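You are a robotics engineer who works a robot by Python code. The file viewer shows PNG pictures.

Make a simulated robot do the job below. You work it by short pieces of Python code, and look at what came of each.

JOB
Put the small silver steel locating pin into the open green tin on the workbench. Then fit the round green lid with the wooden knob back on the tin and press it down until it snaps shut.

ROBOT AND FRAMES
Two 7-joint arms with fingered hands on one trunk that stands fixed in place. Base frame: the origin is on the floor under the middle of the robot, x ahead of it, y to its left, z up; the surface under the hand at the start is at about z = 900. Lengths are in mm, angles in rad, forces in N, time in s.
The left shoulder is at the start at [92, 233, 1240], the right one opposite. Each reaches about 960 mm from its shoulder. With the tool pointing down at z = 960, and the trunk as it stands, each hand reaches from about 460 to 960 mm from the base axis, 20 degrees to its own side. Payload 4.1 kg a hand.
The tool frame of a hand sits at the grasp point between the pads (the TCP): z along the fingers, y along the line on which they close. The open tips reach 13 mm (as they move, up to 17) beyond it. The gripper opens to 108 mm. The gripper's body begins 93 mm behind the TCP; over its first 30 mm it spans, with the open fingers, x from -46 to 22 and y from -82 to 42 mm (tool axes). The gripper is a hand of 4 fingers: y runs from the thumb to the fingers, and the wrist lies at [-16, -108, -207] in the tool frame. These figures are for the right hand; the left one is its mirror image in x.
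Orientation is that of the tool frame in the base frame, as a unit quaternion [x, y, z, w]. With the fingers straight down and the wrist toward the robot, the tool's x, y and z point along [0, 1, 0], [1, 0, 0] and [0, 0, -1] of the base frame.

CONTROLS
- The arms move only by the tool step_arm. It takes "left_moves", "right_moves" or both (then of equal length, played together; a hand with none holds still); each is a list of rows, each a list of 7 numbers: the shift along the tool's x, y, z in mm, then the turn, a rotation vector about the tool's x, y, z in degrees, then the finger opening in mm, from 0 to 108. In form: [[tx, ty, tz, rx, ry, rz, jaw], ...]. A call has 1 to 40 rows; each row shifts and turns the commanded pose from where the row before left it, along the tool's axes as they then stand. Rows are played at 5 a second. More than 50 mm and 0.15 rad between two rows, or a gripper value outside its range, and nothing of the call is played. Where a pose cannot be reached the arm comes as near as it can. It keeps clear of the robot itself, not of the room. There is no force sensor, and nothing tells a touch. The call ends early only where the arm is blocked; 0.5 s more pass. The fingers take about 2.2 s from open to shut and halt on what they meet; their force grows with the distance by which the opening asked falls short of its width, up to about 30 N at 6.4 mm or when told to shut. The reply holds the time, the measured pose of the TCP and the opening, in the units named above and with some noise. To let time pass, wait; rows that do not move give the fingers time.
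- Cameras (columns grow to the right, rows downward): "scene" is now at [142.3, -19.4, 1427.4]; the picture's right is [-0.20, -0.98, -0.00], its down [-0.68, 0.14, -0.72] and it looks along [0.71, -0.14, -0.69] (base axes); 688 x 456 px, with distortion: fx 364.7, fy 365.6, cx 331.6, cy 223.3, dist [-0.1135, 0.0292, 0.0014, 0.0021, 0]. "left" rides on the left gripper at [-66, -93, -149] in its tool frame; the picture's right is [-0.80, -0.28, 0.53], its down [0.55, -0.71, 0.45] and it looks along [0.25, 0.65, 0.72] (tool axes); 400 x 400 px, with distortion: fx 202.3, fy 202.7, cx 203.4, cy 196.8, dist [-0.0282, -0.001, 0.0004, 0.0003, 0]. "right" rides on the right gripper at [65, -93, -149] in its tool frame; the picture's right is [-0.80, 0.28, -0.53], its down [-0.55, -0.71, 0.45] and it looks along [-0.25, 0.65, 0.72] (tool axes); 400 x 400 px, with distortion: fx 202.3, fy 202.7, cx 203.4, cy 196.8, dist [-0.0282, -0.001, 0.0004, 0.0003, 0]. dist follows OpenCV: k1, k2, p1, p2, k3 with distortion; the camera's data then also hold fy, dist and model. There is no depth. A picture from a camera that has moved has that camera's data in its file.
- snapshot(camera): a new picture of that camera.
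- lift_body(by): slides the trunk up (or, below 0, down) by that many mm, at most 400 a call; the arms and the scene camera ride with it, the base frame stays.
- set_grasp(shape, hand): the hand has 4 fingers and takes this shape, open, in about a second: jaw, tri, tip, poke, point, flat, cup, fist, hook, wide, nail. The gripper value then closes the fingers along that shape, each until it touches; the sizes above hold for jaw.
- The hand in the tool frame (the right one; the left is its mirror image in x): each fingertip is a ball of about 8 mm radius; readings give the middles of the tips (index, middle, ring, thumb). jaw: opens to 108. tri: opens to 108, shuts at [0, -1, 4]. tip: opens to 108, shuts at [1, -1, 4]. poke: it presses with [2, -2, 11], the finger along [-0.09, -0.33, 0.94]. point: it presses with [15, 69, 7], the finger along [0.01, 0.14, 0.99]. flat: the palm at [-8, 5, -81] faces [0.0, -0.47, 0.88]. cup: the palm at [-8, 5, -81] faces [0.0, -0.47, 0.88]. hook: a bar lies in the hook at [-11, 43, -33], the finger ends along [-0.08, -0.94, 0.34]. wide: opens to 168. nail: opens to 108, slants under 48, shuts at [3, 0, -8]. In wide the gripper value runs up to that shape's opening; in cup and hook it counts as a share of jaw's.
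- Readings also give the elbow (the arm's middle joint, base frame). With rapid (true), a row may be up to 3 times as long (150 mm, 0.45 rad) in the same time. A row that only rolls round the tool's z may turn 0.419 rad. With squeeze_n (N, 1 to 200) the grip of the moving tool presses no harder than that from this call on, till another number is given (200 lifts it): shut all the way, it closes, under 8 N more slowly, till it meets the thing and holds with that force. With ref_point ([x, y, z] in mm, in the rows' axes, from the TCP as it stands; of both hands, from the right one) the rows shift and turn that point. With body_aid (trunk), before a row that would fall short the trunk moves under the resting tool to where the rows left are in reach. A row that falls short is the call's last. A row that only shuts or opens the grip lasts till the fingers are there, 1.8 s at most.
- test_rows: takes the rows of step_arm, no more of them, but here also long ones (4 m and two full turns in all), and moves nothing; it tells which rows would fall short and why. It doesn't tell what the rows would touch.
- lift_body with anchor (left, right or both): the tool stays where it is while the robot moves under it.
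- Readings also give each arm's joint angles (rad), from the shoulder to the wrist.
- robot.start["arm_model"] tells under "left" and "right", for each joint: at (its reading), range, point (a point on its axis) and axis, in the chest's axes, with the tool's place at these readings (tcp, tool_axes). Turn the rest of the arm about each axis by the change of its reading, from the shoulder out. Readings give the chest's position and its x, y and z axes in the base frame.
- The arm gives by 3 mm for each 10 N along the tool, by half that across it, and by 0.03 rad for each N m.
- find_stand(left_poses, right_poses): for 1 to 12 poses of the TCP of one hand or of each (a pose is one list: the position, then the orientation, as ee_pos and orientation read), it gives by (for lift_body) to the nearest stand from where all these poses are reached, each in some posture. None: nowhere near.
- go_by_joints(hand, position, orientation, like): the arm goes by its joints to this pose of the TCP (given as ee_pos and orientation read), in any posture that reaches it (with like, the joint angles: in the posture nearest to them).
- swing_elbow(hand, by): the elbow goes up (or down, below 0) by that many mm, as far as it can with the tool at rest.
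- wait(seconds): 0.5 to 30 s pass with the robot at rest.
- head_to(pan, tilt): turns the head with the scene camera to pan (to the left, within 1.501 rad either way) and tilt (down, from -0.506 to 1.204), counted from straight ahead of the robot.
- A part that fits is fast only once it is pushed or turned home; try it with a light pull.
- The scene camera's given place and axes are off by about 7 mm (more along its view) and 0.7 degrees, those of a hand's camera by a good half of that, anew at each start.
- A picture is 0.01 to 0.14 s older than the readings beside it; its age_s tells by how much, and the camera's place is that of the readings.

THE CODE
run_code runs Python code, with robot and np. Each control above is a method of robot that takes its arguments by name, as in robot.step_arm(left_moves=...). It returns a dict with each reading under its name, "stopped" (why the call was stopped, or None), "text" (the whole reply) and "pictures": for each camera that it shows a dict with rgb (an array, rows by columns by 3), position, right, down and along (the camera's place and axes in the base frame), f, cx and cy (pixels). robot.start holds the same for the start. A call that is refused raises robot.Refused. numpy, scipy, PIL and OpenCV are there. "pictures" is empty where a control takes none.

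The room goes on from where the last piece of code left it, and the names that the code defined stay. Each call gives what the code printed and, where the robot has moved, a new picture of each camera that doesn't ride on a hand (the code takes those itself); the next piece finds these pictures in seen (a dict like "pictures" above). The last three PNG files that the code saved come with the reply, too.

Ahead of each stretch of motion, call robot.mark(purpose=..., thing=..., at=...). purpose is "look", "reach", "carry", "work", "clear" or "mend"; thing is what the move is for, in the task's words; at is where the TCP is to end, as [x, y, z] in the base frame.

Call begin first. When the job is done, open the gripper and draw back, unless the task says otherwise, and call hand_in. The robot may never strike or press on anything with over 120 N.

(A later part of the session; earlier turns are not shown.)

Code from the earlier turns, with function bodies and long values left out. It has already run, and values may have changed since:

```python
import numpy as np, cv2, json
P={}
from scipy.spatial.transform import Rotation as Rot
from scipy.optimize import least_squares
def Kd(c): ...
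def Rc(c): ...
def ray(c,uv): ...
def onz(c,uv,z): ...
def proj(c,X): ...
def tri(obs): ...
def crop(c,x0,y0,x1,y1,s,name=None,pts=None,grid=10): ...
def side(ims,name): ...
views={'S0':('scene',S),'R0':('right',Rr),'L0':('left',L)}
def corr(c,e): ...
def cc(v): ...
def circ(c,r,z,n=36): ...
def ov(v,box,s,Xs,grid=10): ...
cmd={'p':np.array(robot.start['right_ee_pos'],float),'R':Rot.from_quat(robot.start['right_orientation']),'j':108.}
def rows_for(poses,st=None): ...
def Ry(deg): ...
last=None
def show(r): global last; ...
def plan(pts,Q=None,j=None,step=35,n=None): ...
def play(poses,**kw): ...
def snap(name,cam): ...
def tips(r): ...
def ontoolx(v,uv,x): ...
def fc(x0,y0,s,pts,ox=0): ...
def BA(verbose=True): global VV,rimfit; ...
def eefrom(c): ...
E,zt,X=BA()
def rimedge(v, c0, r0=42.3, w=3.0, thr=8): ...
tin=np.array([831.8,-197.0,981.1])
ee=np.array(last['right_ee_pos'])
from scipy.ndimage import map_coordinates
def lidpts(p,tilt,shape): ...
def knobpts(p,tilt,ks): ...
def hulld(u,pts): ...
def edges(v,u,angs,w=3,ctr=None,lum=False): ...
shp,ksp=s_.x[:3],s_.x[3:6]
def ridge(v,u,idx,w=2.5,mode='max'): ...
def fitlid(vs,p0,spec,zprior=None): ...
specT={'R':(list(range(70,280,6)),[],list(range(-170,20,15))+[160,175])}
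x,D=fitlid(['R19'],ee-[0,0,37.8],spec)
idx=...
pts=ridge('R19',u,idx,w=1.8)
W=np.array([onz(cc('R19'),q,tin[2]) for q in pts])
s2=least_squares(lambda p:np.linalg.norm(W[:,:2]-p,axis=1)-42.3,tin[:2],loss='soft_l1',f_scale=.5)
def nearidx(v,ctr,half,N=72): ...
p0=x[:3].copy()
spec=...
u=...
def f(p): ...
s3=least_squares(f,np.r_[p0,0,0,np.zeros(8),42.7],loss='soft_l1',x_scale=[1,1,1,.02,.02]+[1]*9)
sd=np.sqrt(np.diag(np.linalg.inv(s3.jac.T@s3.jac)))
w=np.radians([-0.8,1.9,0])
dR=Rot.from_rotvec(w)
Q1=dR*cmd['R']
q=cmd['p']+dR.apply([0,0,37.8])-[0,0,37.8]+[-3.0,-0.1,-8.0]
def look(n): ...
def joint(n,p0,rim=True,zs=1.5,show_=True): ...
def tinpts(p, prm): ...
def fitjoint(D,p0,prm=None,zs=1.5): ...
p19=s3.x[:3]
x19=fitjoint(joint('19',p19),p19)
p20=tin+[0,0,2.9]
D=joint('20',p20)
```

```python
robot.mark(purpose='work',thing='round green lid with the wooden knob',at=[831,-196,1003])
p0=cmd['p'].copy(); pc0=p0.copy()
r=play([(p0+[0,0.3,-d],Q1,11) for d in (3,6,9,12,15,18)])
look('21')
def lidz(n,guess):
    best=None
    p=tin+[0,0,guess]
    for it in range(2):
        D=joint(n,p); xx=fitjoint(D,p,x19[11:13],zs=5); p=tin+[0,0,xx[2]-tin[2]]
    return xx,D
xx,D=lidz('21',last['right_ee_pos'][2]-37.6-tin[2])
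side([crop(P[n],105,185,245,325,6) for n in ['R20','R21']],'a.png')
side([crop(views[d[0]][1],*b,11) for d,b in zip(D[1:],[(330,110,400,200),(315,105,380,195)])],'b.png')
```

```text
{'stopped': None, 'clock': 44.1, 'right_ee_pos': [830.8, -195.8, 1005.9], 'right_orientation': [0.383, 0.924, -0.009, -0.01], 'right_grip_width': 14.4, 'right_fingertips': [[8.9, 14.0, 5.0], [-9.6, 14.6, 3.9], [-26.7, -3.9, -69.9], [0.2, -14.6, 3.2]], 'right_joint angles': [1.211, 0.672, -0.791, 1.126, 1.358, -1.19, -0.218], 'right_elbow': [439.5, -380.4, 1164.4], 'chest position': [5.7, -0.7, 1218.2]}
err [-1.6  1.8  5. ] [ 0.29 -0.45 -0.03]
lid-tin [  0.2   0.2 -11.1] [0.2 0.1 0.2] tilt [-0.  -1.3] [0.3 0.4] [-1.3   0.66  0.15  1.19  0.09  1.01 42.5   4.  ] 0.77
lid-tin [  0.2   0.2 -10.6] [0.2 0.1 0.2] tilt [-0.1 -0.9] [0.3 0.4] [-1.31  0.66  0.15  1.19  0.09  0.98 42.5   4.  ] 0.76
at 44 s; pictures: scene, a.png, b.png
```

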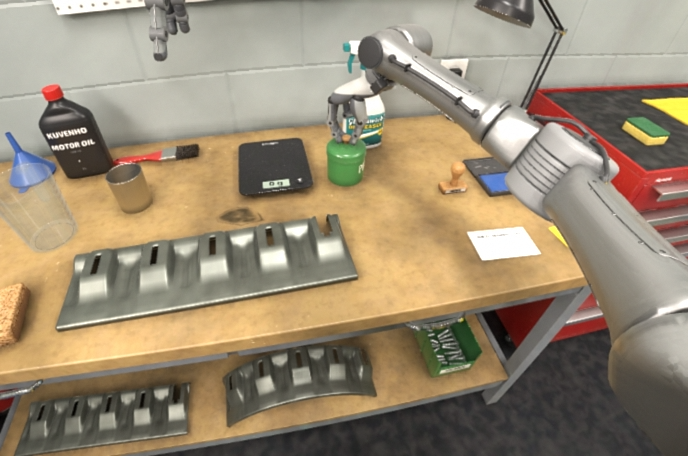

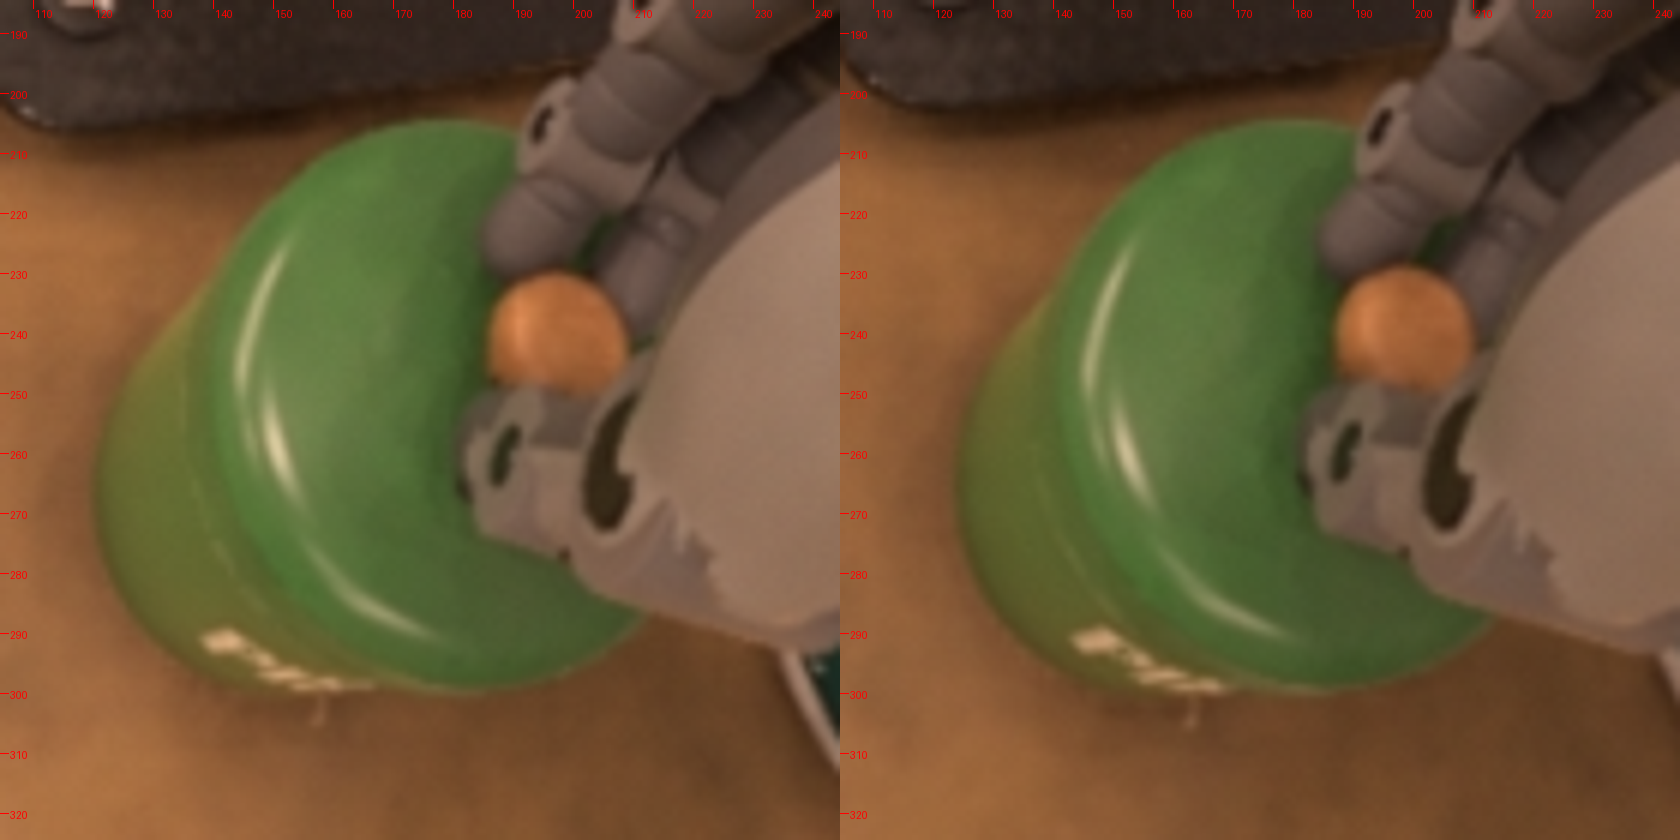

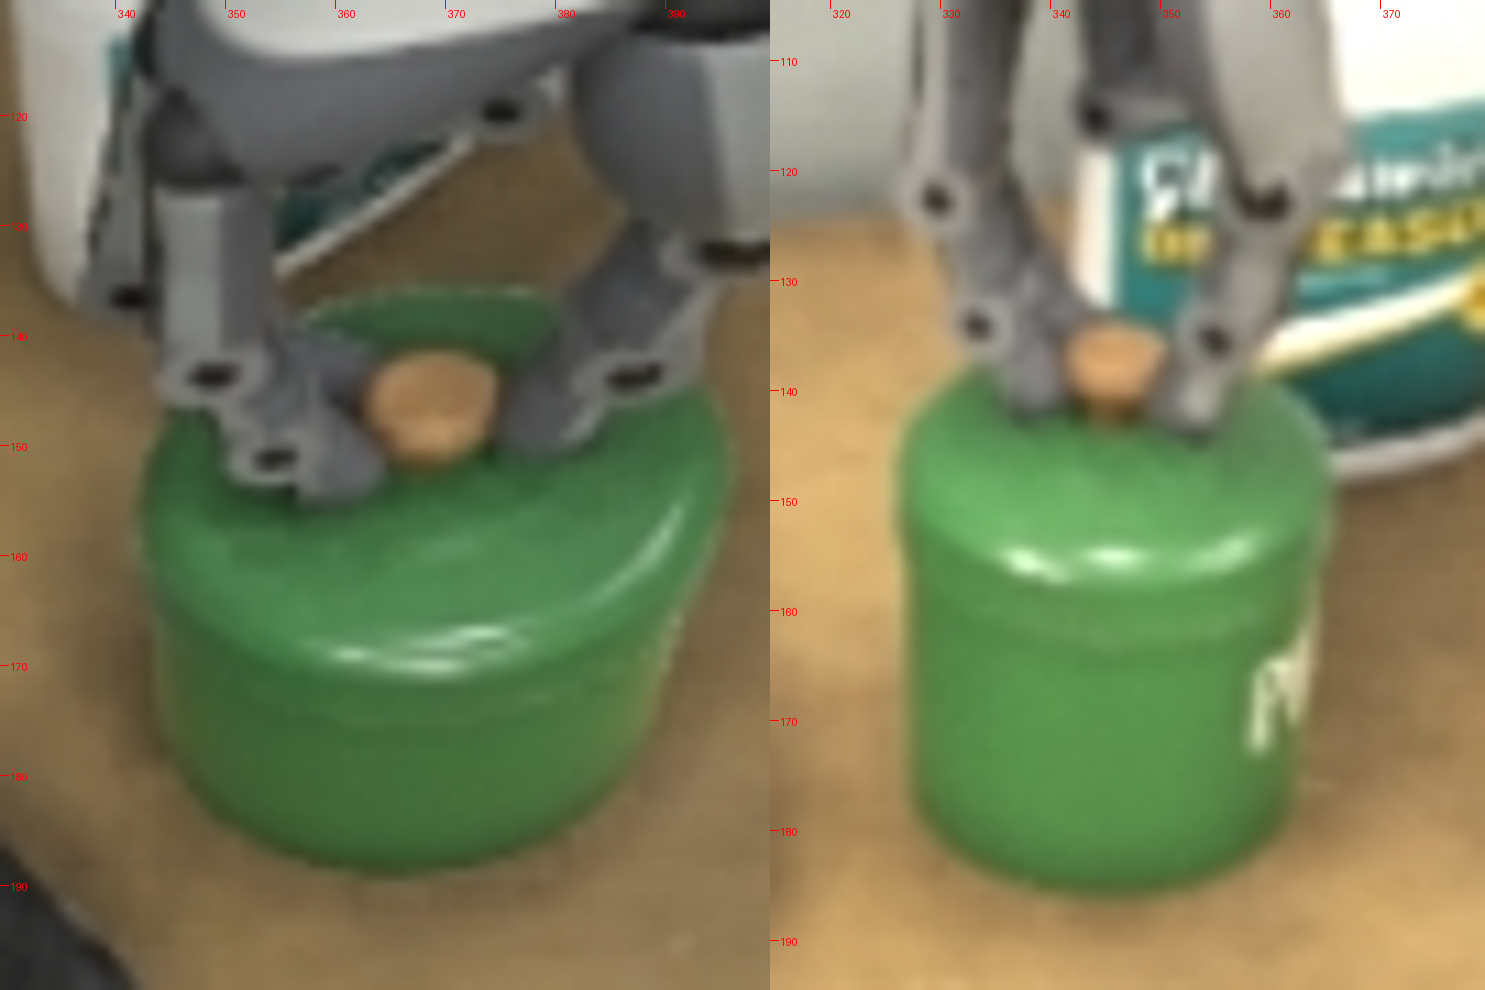

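```python
robot.mark(purpose='work',thing='round green lid with the wooden knob',at=[831,-196,1000])
p0=cmd['p'].copy()
r=play([(p0+[0,0,-d],Q1,11) for d in (2.5,5,7.5,10)])
look('22')
xx,D=lidz('22',-12.5)
side([crop(P[n],105,185,245,325,6) for n in ['R21','R22']],'a.png')
side([crop(views[d[0]][1],*b,11) for d,b in zip(D[1:],[(330,110,400,200),(315,105,380,195)])],'b.png')
```

```text
{'stopped': None, 'clock': 45.3, 'right_ee_pos': [829.9, -195.4, 1005.2], 'right_orientation': [0.383, 0.924, -0.007, -0.008], 'right_grip_width': 14.4, 'right_fingertips': [[9.9, 11.9, 3.7], [-9.5, 13.4, 4.3], [-27.0, -4.1, -70.1], [0.3, -15.7, 3.5]], 'right_joint angles': [1.213, 0.67, -0.806, 1.108, 1.368, -1.168, -0.229], 'right_elbow': [438.3, -380.4, 1166.4], 'chest position': [4.4, 1.0, 1220.2]}
err [-2.5  2.2 14.3] [ 0.41 -0.75 -0.03]
lid-tin [  0.4   0.3 -11.5] [0.2 0.1 0.3] tilt [ 0.1 -0.8] [0.3 0.4] [-2.05  0.79 -0.35  0.95  0.06  0.92 42.5   4.  ] 0.8
lid-tin [  0.3   0.3 -11.2] [0.2 0.1 0.3] tilt [ 0.  -0.2] [0.3 0.4] [-2.04  0.81 -0.36  0.98  0.05  0.91 42.5   4.  ] 0.83
at 45 s; pictures: scene, a.png, b.png
```

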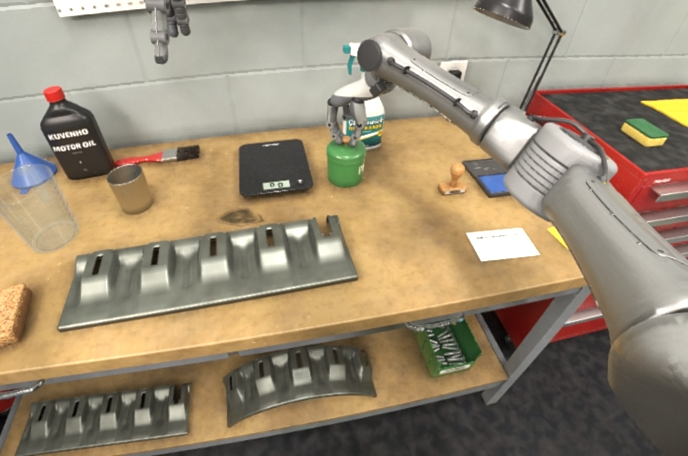

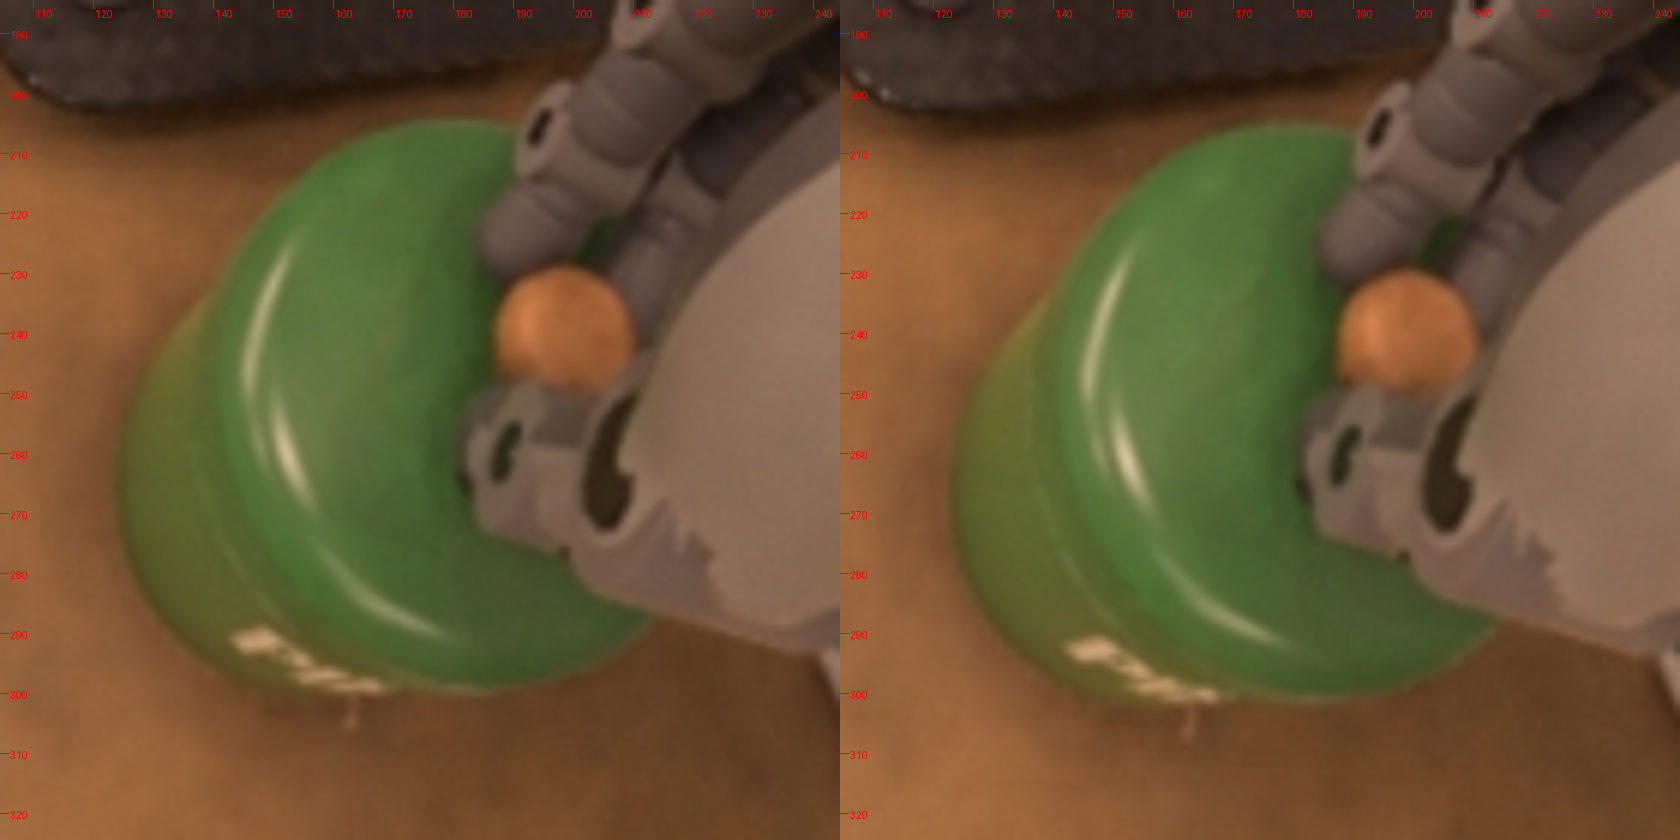

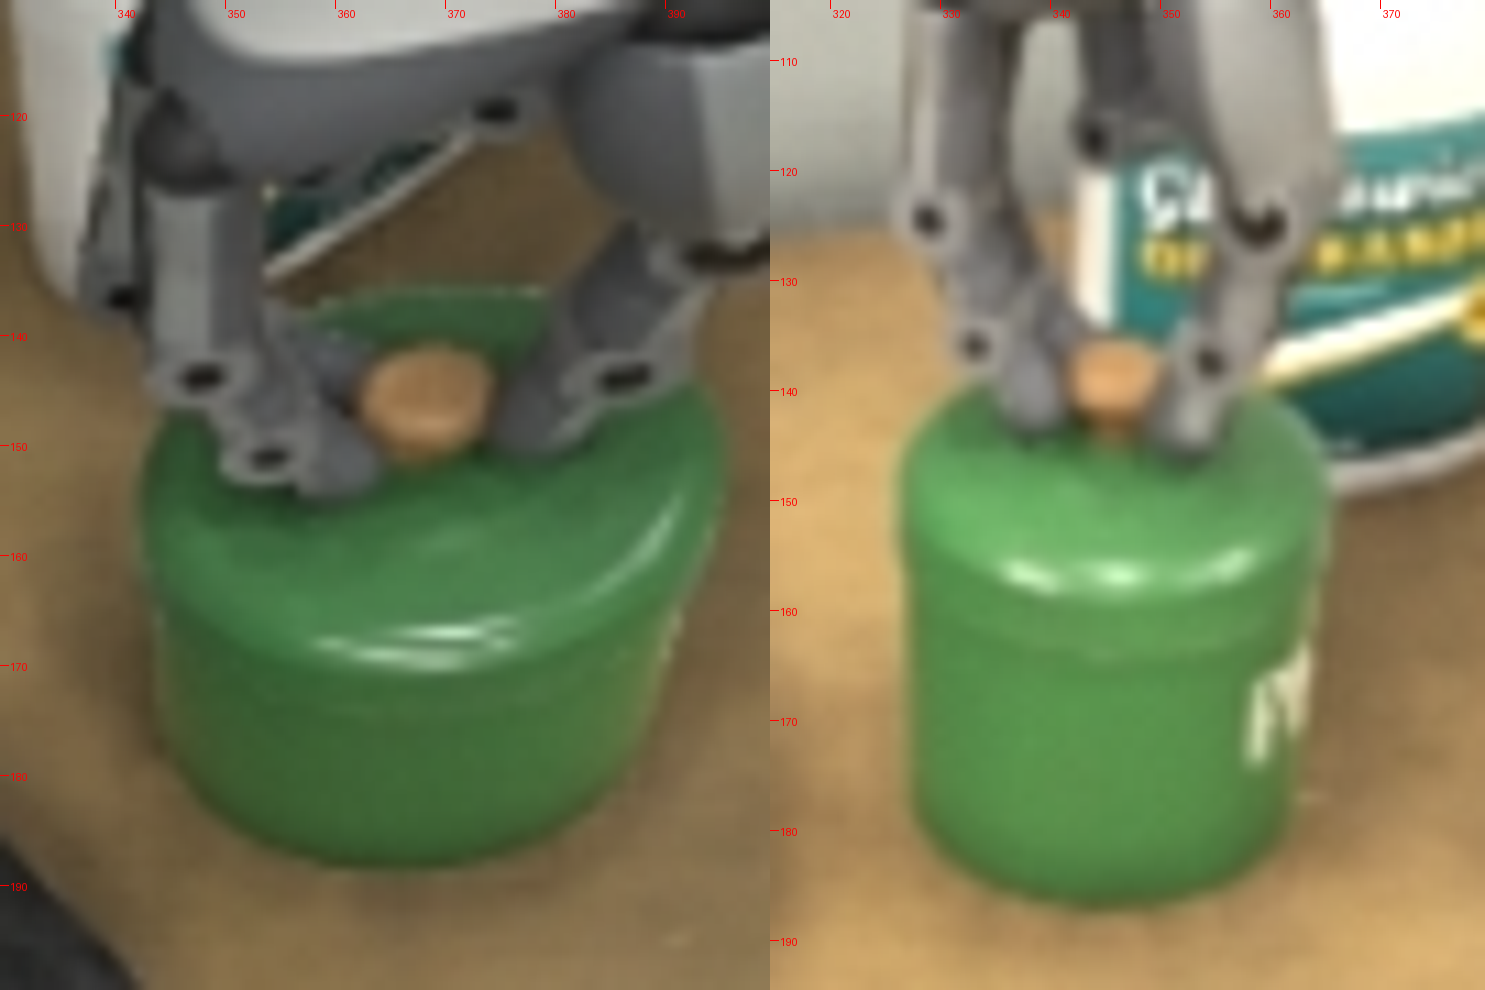

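```python
p0=cmd['p'].copy()
r=play([(p0+[0,0,-d],Q1,11) for d in (2.5,5)])
look('23')
xx,D=lidz('23',-12)
side([crop(P[n],105,185,245,325,6) for n in ['R22','R23']],'a.png')
side([crop(P[n],315,115,380,195,11) for n in ['S22','S23']],'b.png')
```

```text
{'stopped': None, 'clock': 45.9, 'right_ee_pos': [829.9, -195.2, 1005.1], 'right_orientation': [0.384, 0.923, -0.008, -0.007], 'right_grip_width': 14.3, 'right_fingertips': [[8.7, 11.7, 3.9], [-9.5, 13.4, 4.3], [-27.0, -4.1, -70.1], [0.3, -15.7, 3.5]], 'right_joint angles': [1.215, 0.667, -0.806, 1.101, 1.368, -1.166, -0.234], 'right_elbow': [442.3, -374.3, 1167.6], 'chest position': [2.2, 0.1, 1220.7]}
err [-2.5  2.4 19.2] [ 0.26 -0.81 -0.18]
lid-tin [  0.3   0.3 -11.4] [0.2 0.1 0.3] tilt [ 0.1 -0.3] [0.3 0.4] [-2.04  0.78  0.11  1.35  0.07  0.93 42.5   4.  ] 0.81
lid-tin [  0.2   0.3 -11.2] [0.2 0.1 0.3] tilt [ 0.  -0.1] [0.3 0.4] [-2.04  0.78  0.12  1.35  0.07  0.93 42.5   4.  ] 0.83
at 46 s; pictures: scene, a.png, b.png
```

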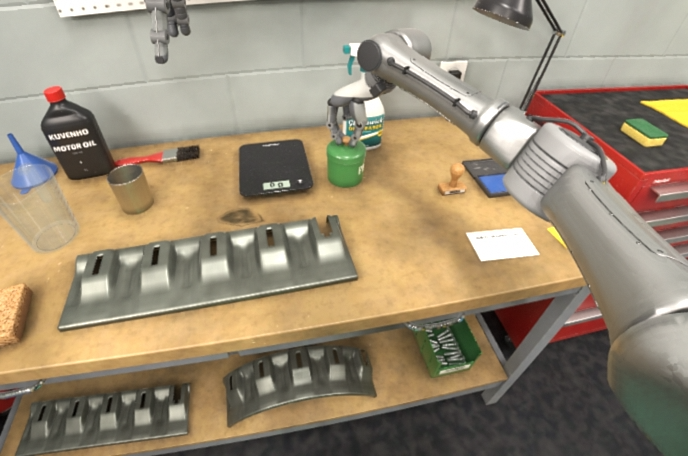

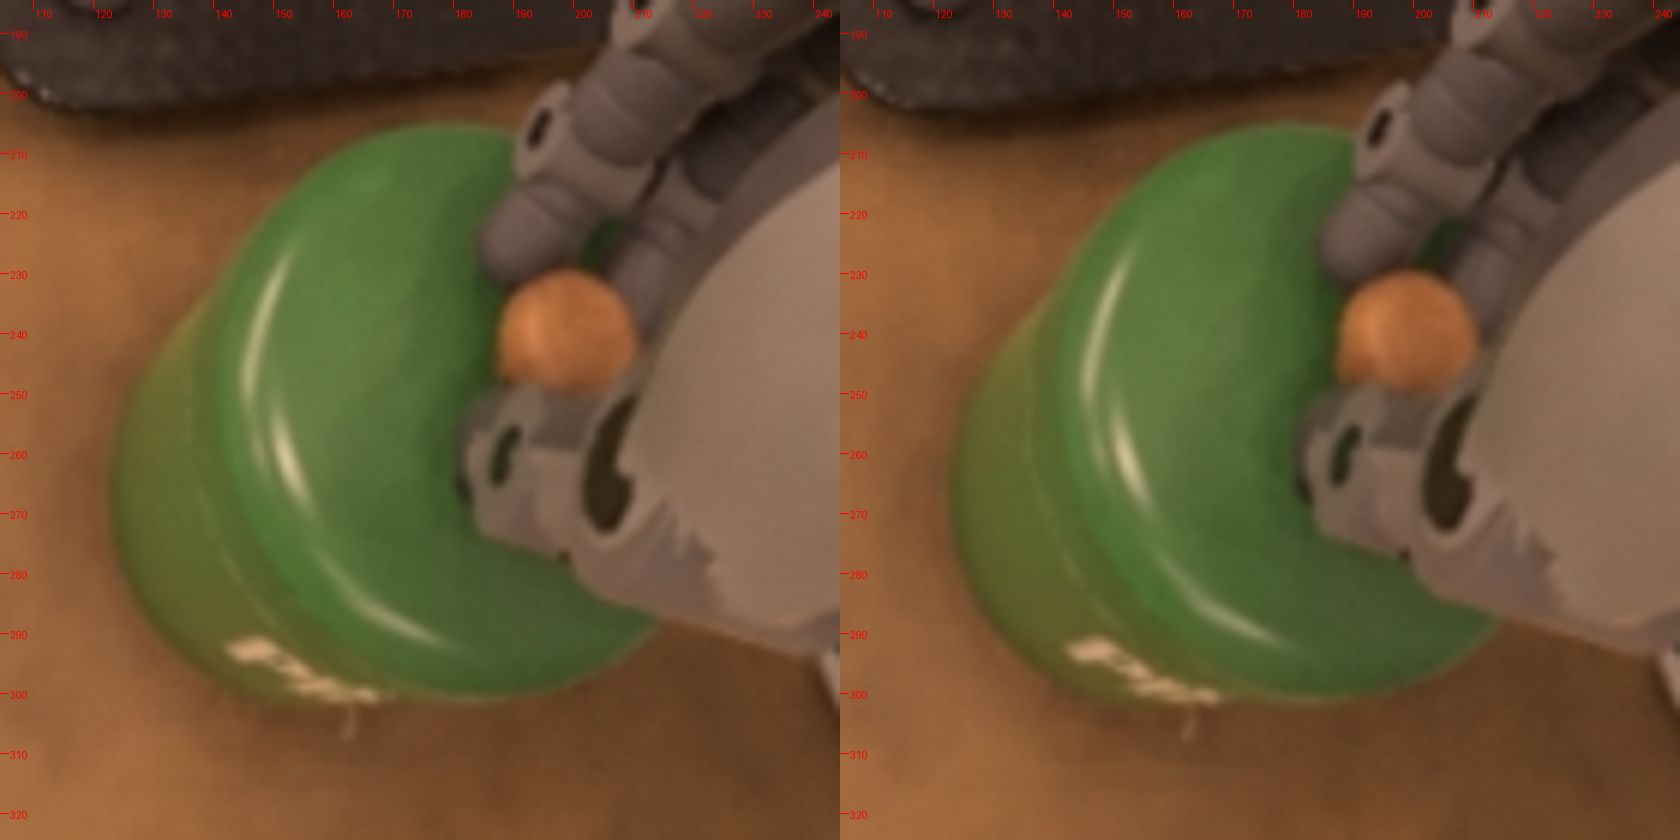

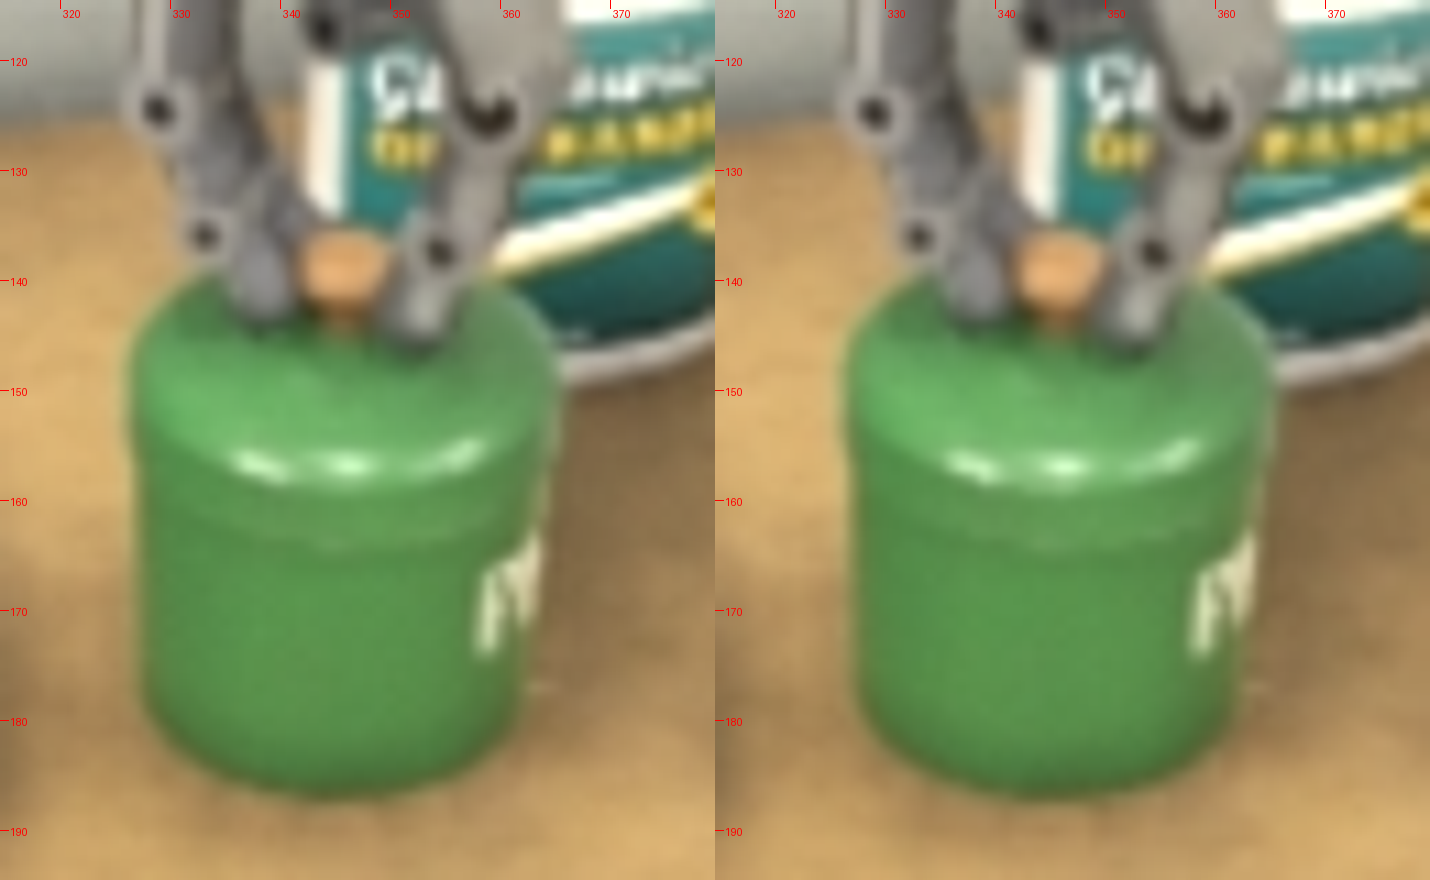

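```python
robot.mark(purpose='work',thing='round green lid with the wooden knob',at=[831,-196,1014])
p0=cmd['p'].copy(); zneutral=p0[2]+17.5
r=play([(p0+[0,0,d],Q1,11) for d in (6,12,17,21,24,26.5)])
look('24')
side([crop(P[n],105,185,245,325,6) for n in ['R23','R24']],'a.png')
side([crop(P[n],315,115,380,195,8) for n in ['S20','S21','S24']],'b.png')
side([crop(P[n],330,115,400,200,8) for n in ['L20','L21','L24']],'c.png')
```

```text
{'stopped': None, 'clock': 47.6, 'right_ee_pos': [830.4, -196.8, 1013.7], 'right_orientation': [0.382, 0.924, -0.014, -0.013], 'right_grip_width': 14.3, 'right_fingertips': [[8.9, 13.1, 3.7], [-10.0, 15.3, 3.7], [-27.2, -4.4, -69.6], [0.3, -15.7, 3.5]], 'right_joint angles': [1.23, 0.675, -0.801, 1.114, 1.372, -1.199, -0.218], 'right_elbow': [439.8, -381.4, 1173.3], 'chest position': [6.3, -1.4, 1221.8]}
err [-2.   0.8  1.3] [-0.11  0.09  0.08]
at 48 s; pictures: scene, a.png, b.png, c.png
```

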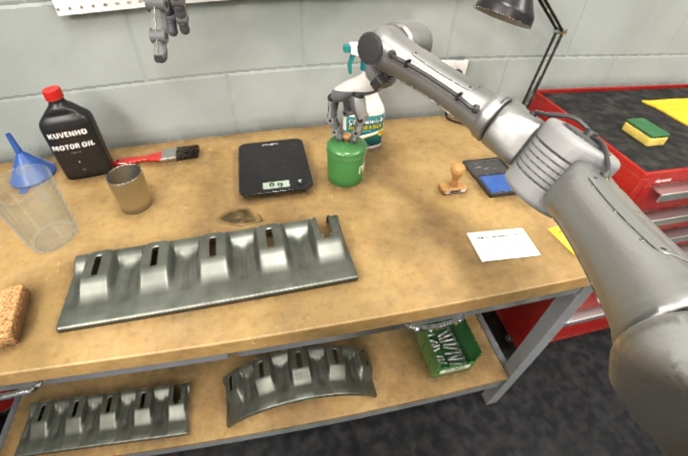

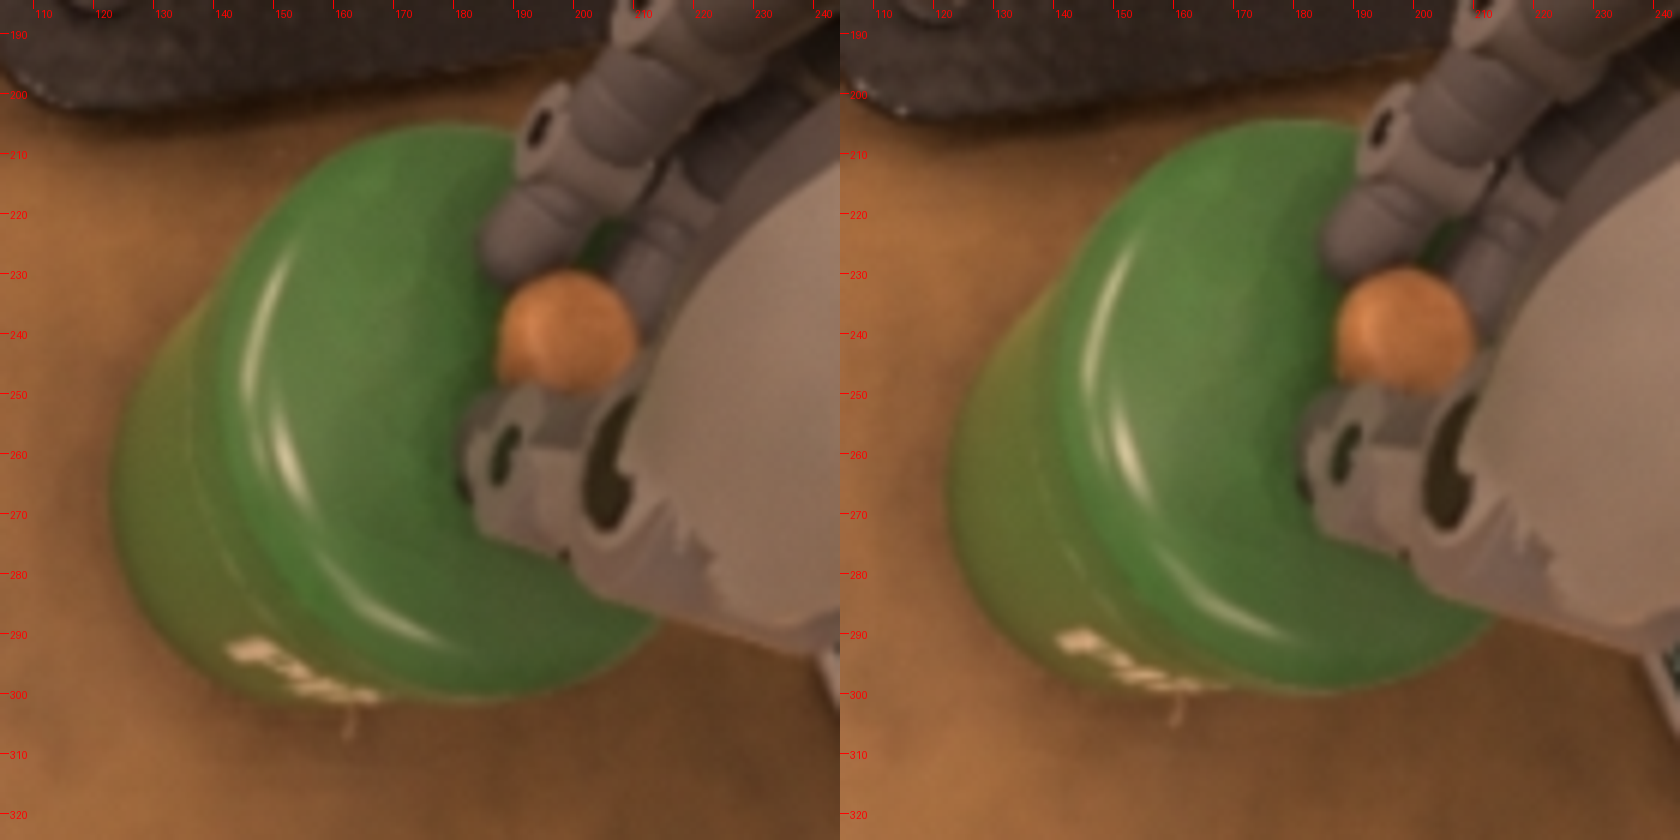

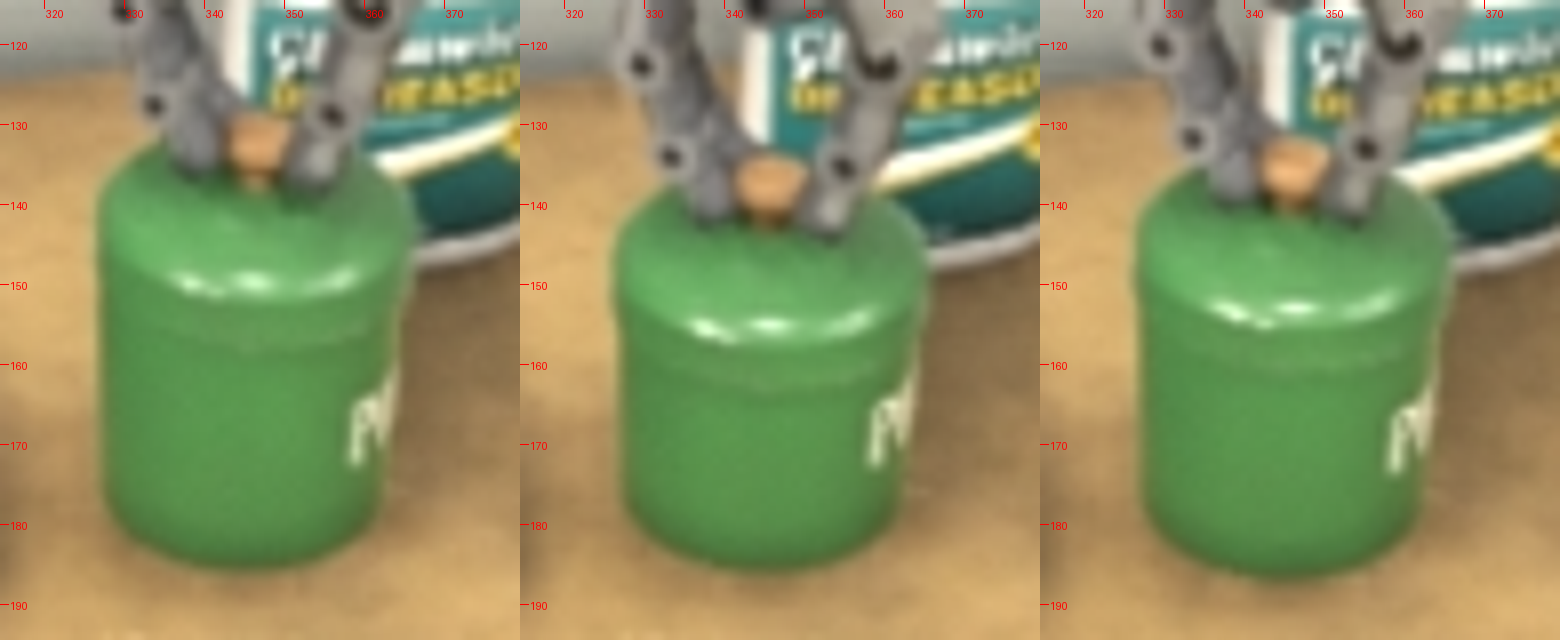

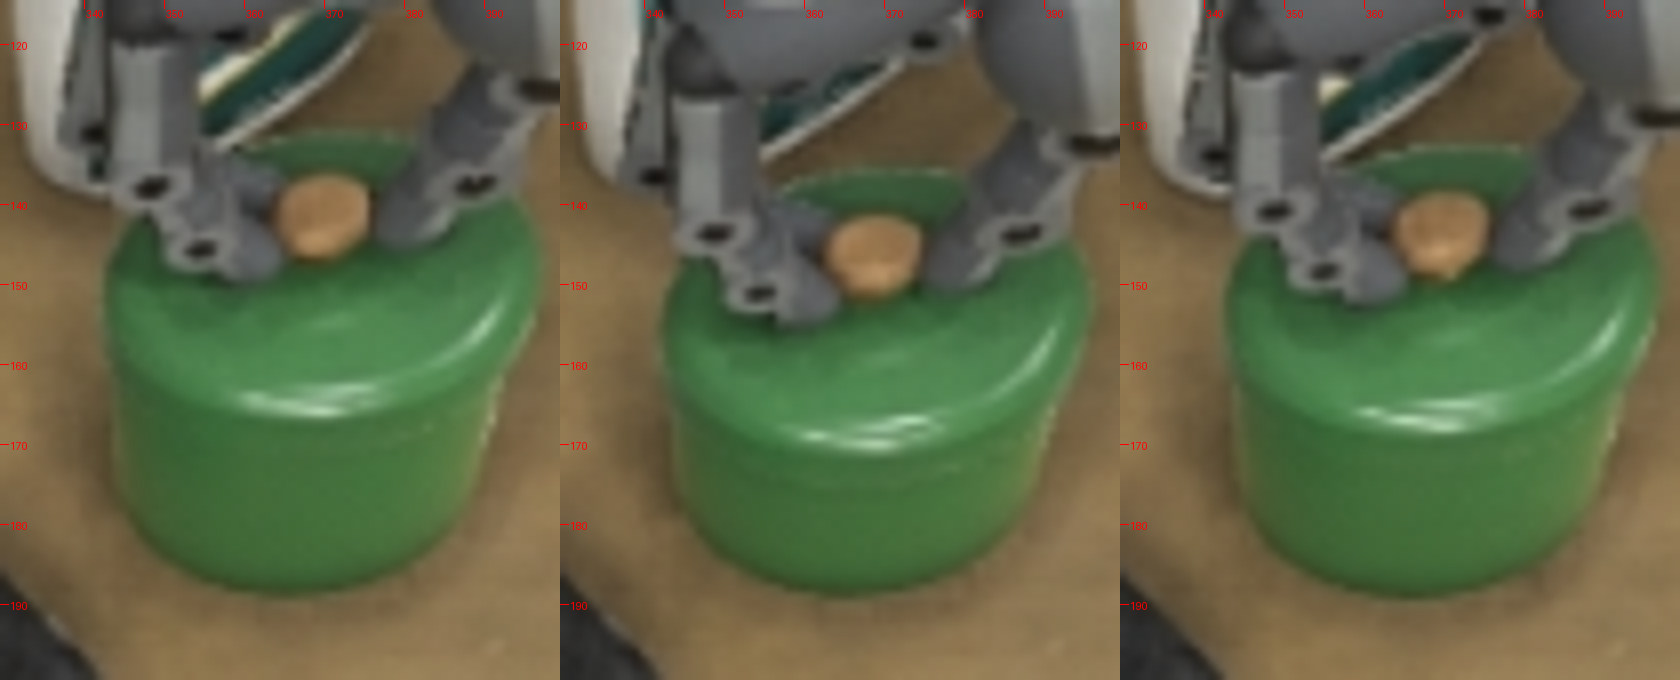

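```python
xx,D=lidz('24',-3.5)
robot.mark(purpose='mend',thing='round green lid with the wooden knob',at=[831,-196,1021])
p0=cmd['p'].copy()
r=play([(p0+[0,0,d],Q1,11) for d in (5,13,20,22,19,13,8.5,7.5)])
look('25')
xx,D=lidz('25',3.5)
side([crop(P[n],105,185,245,325,6) for n in ['R20','R25']],'a.png')
side([crop(P[n],315,115,380,195,8) for n in ['S20','S25']]+[crop(P['L25'],330,115,400,200,8)],'b.png')
```

```text
lid-tin [ 0.8 -0.3 -2.7] [0.2 0.1 0.3] tilt [ 0.1 -1.3] [0.3 0.4] [-1.36  0.8  -0.46  1.03  0.08  1.07 42.5   4.  ] 0.9
lid-tin [ 0.9 -0.3 -2.5] [0.2 0.1 0.3] tilt [-0.  -1.2] [0.3 0.4] [-1.36  0.8  -0.47  1.04  0.08  1.06 42.5   4.  ] 0.94
{'stopped': None, 'clock': 49.6, 'right_ee_pos': [829.1, -196.4, 1022.3], 'right_orientation': [0.382, 0.924, -0.012, -0.012], 'right_grip_width': 14.4, 'right_fingertips': [[8.9, 13.1, 3.7], [-10.0, 15.3, 3.7], [-27.2, -4.4, -69.6], [0.3, -15.7, 3.5]], 'right_joint angles': [1.234, 0.681, -0.792, 1.126, 1.37, -1.211, -0.209], 'right_elbow': [440.4, -377.3, 1175.9], 'chest position': [6.3, -1.4, 1221.8]}
err [-3.3  1.2  2.4] [ 0.06 -0.1   0.08]
lid-tin [ 0.1 -0.2  5.2] [0.2 0.1 0.3] tilt [ 0.1 -1.1] [0.3 0.4] [-2.02  0.81 -0.52  0.97  0.05  1.06 42.5   4.  ] 0.85
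lid-tin [ 0.  -0.3  5.9] [0.2 0.1 0.3] tilt [-0.1 -0.4] [0.3 0.4] [-2.01  0.82 -0.51  1.01  0.05  1.04 42.5   4.  ] 0.94
at 50 s; pictures: scene, a.png, b.png
```

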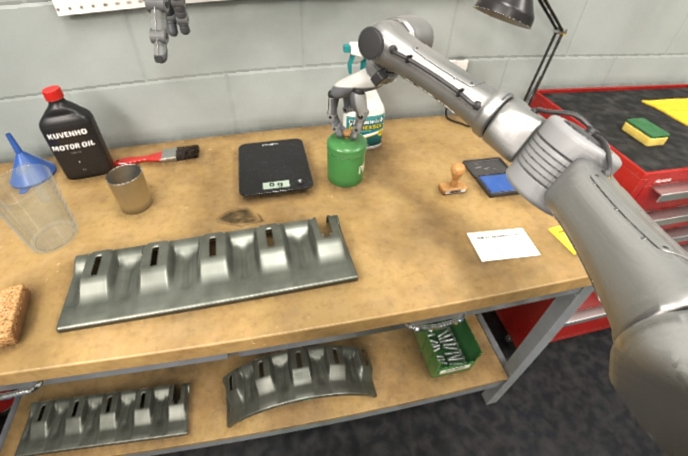

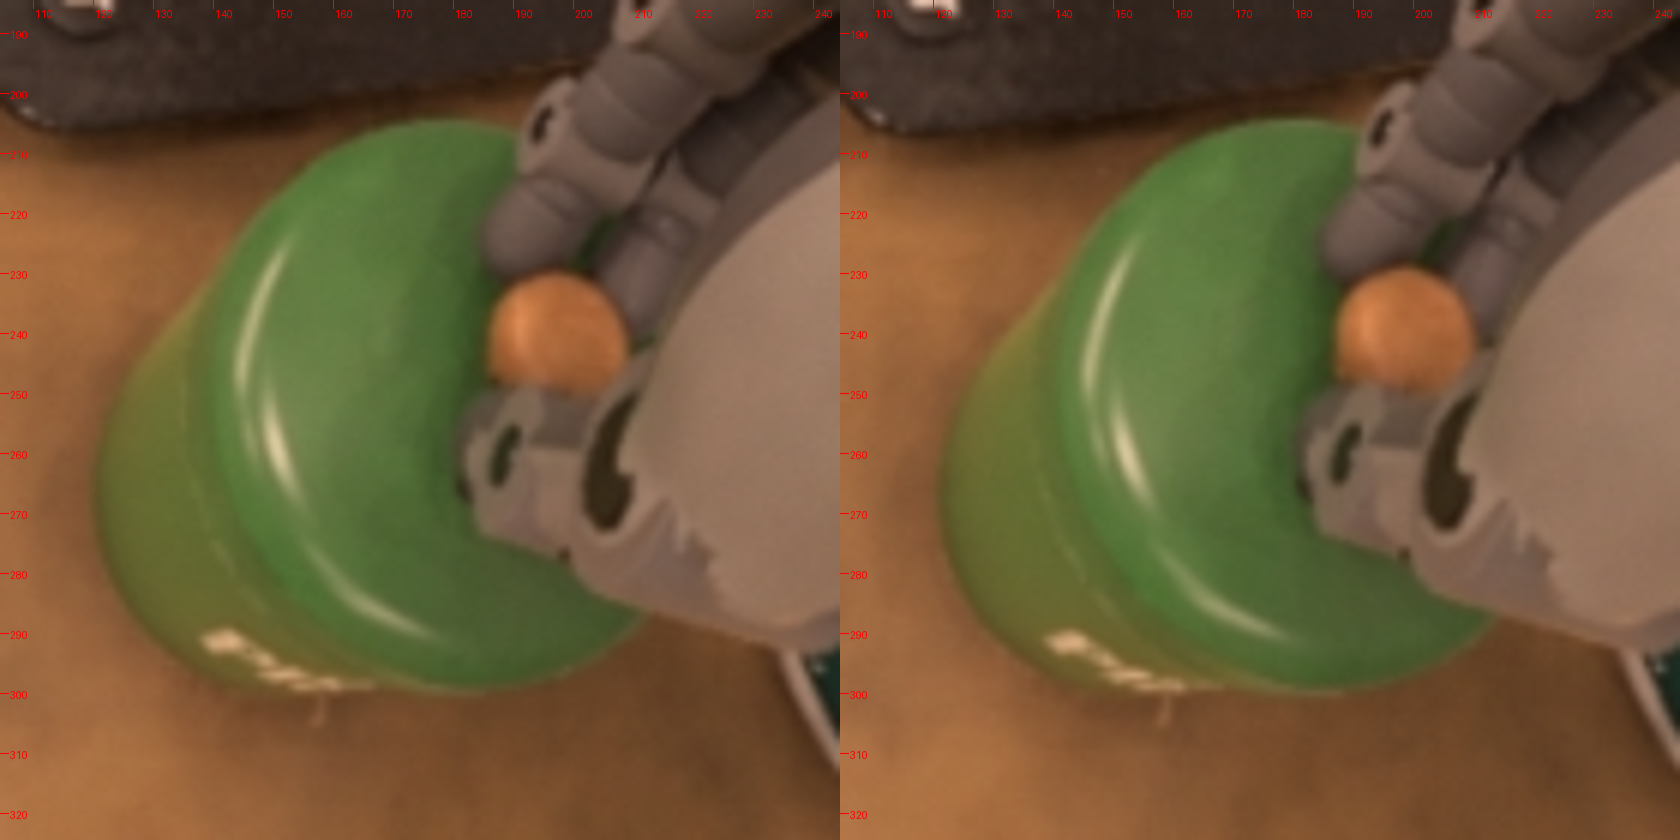

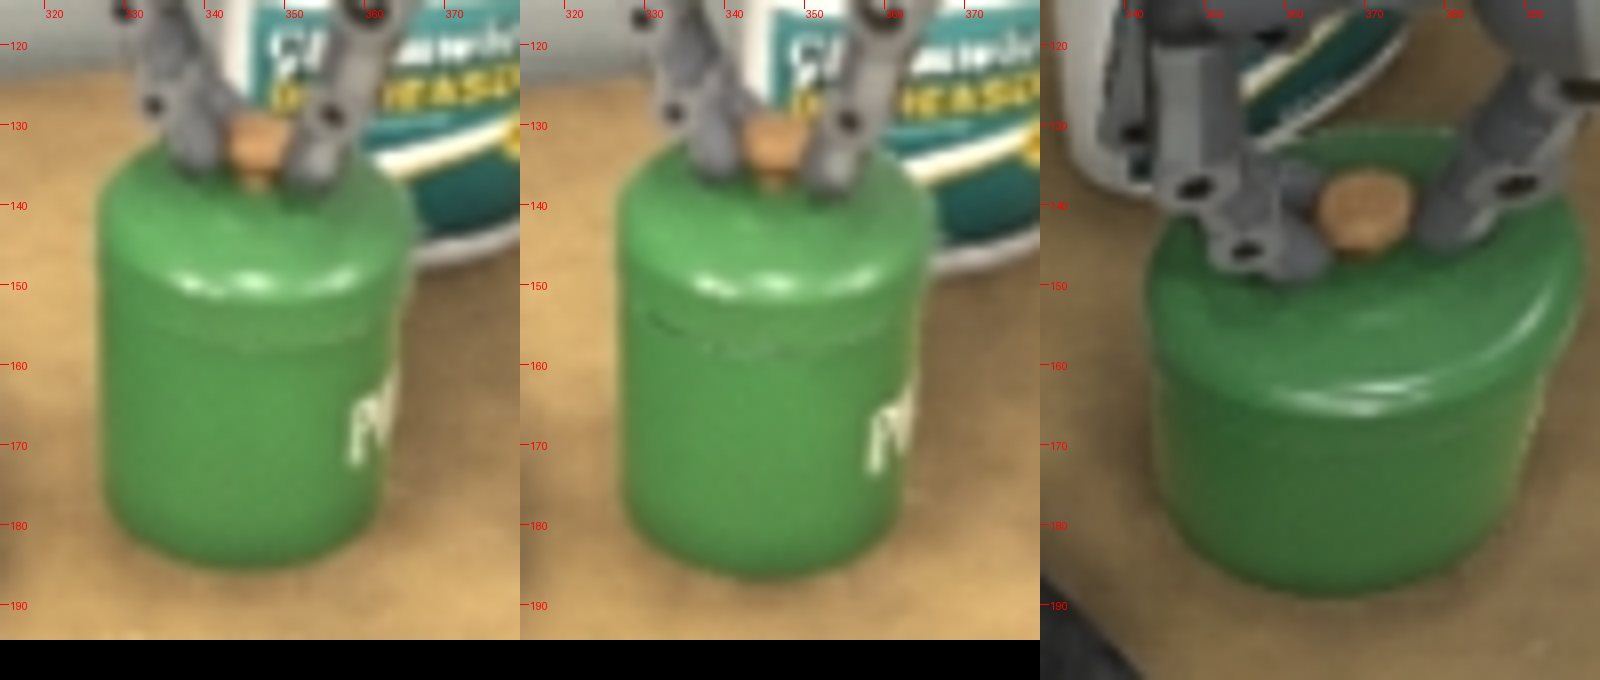

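```python
robot.mark(purpose='work',thing='round green lid with the wooden knob',at=[830,-196,1003])
p0=cmd['p'].copy(); print(p0,zneutral)
zs=[p0[2]-3,p0[2]-7,p0[2]-11,p0[2]-15]+[zneutral-d for d in (3,8,13,17,20.5,23,23)]
r=play([(np.array([p0[0],p0[1],z]),Q1,11) for z in zs])
look('26')
xx,D=lidz('26',-12)
side([crop(P[n],105,185,245,325,6) for n in ['R23','R26']],'a.png')
side([crop(P[n],315,115,380,195,11) for n in ['S23','S26']],'b.png')
```

```text
[ 832.353 -197.572 1019.876] 1003.3755342454228
{'stopped': None, 'clock': 51.8, 'right_ee_pos': [831.0, -194.6, 1003.8], 'right_orientation': [0.384, 0.923, -0.009, -0.007], 'right_grip_width': 15.1, 'right_fingertips': [[10.2, 11.6, 3.7], [-9.7, 13.7, 3.6], [-26.7, -4.1, -70.6], [0.3, -15.7, 3.5]], 'right_joint angles': [1.213, 0.654, -0.792, 1.086, 1.356, -1.175, -0.243], 'right_elbow': [442.1, -375.3, 1166.7], 'chest position': [0.0, 1.3, 1221.8]}
err [-1.4  3.  23.4] [ 0.15 -0.77 -0.18]
lid-tin [  0.4   0.1 -10.9] [0.2 0.1 0.2] tilt [-0.4 -0.6] [0.3 0.4] [-1.02 -0.06 -0.44  0.92  0.11  1.03 42.5   4.  ] 0.75
lid-tin [  0.3   0.1 -10.6] [0.2 0.1 0.2] tilt [-0.4 -0.5] [0.3 0.4] [-1.02 -0.04 -0.44  0.93  0.1   1.   42.5   4.  ] 0.77
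at 52 s; pictures: scene, a.png, b.png
```

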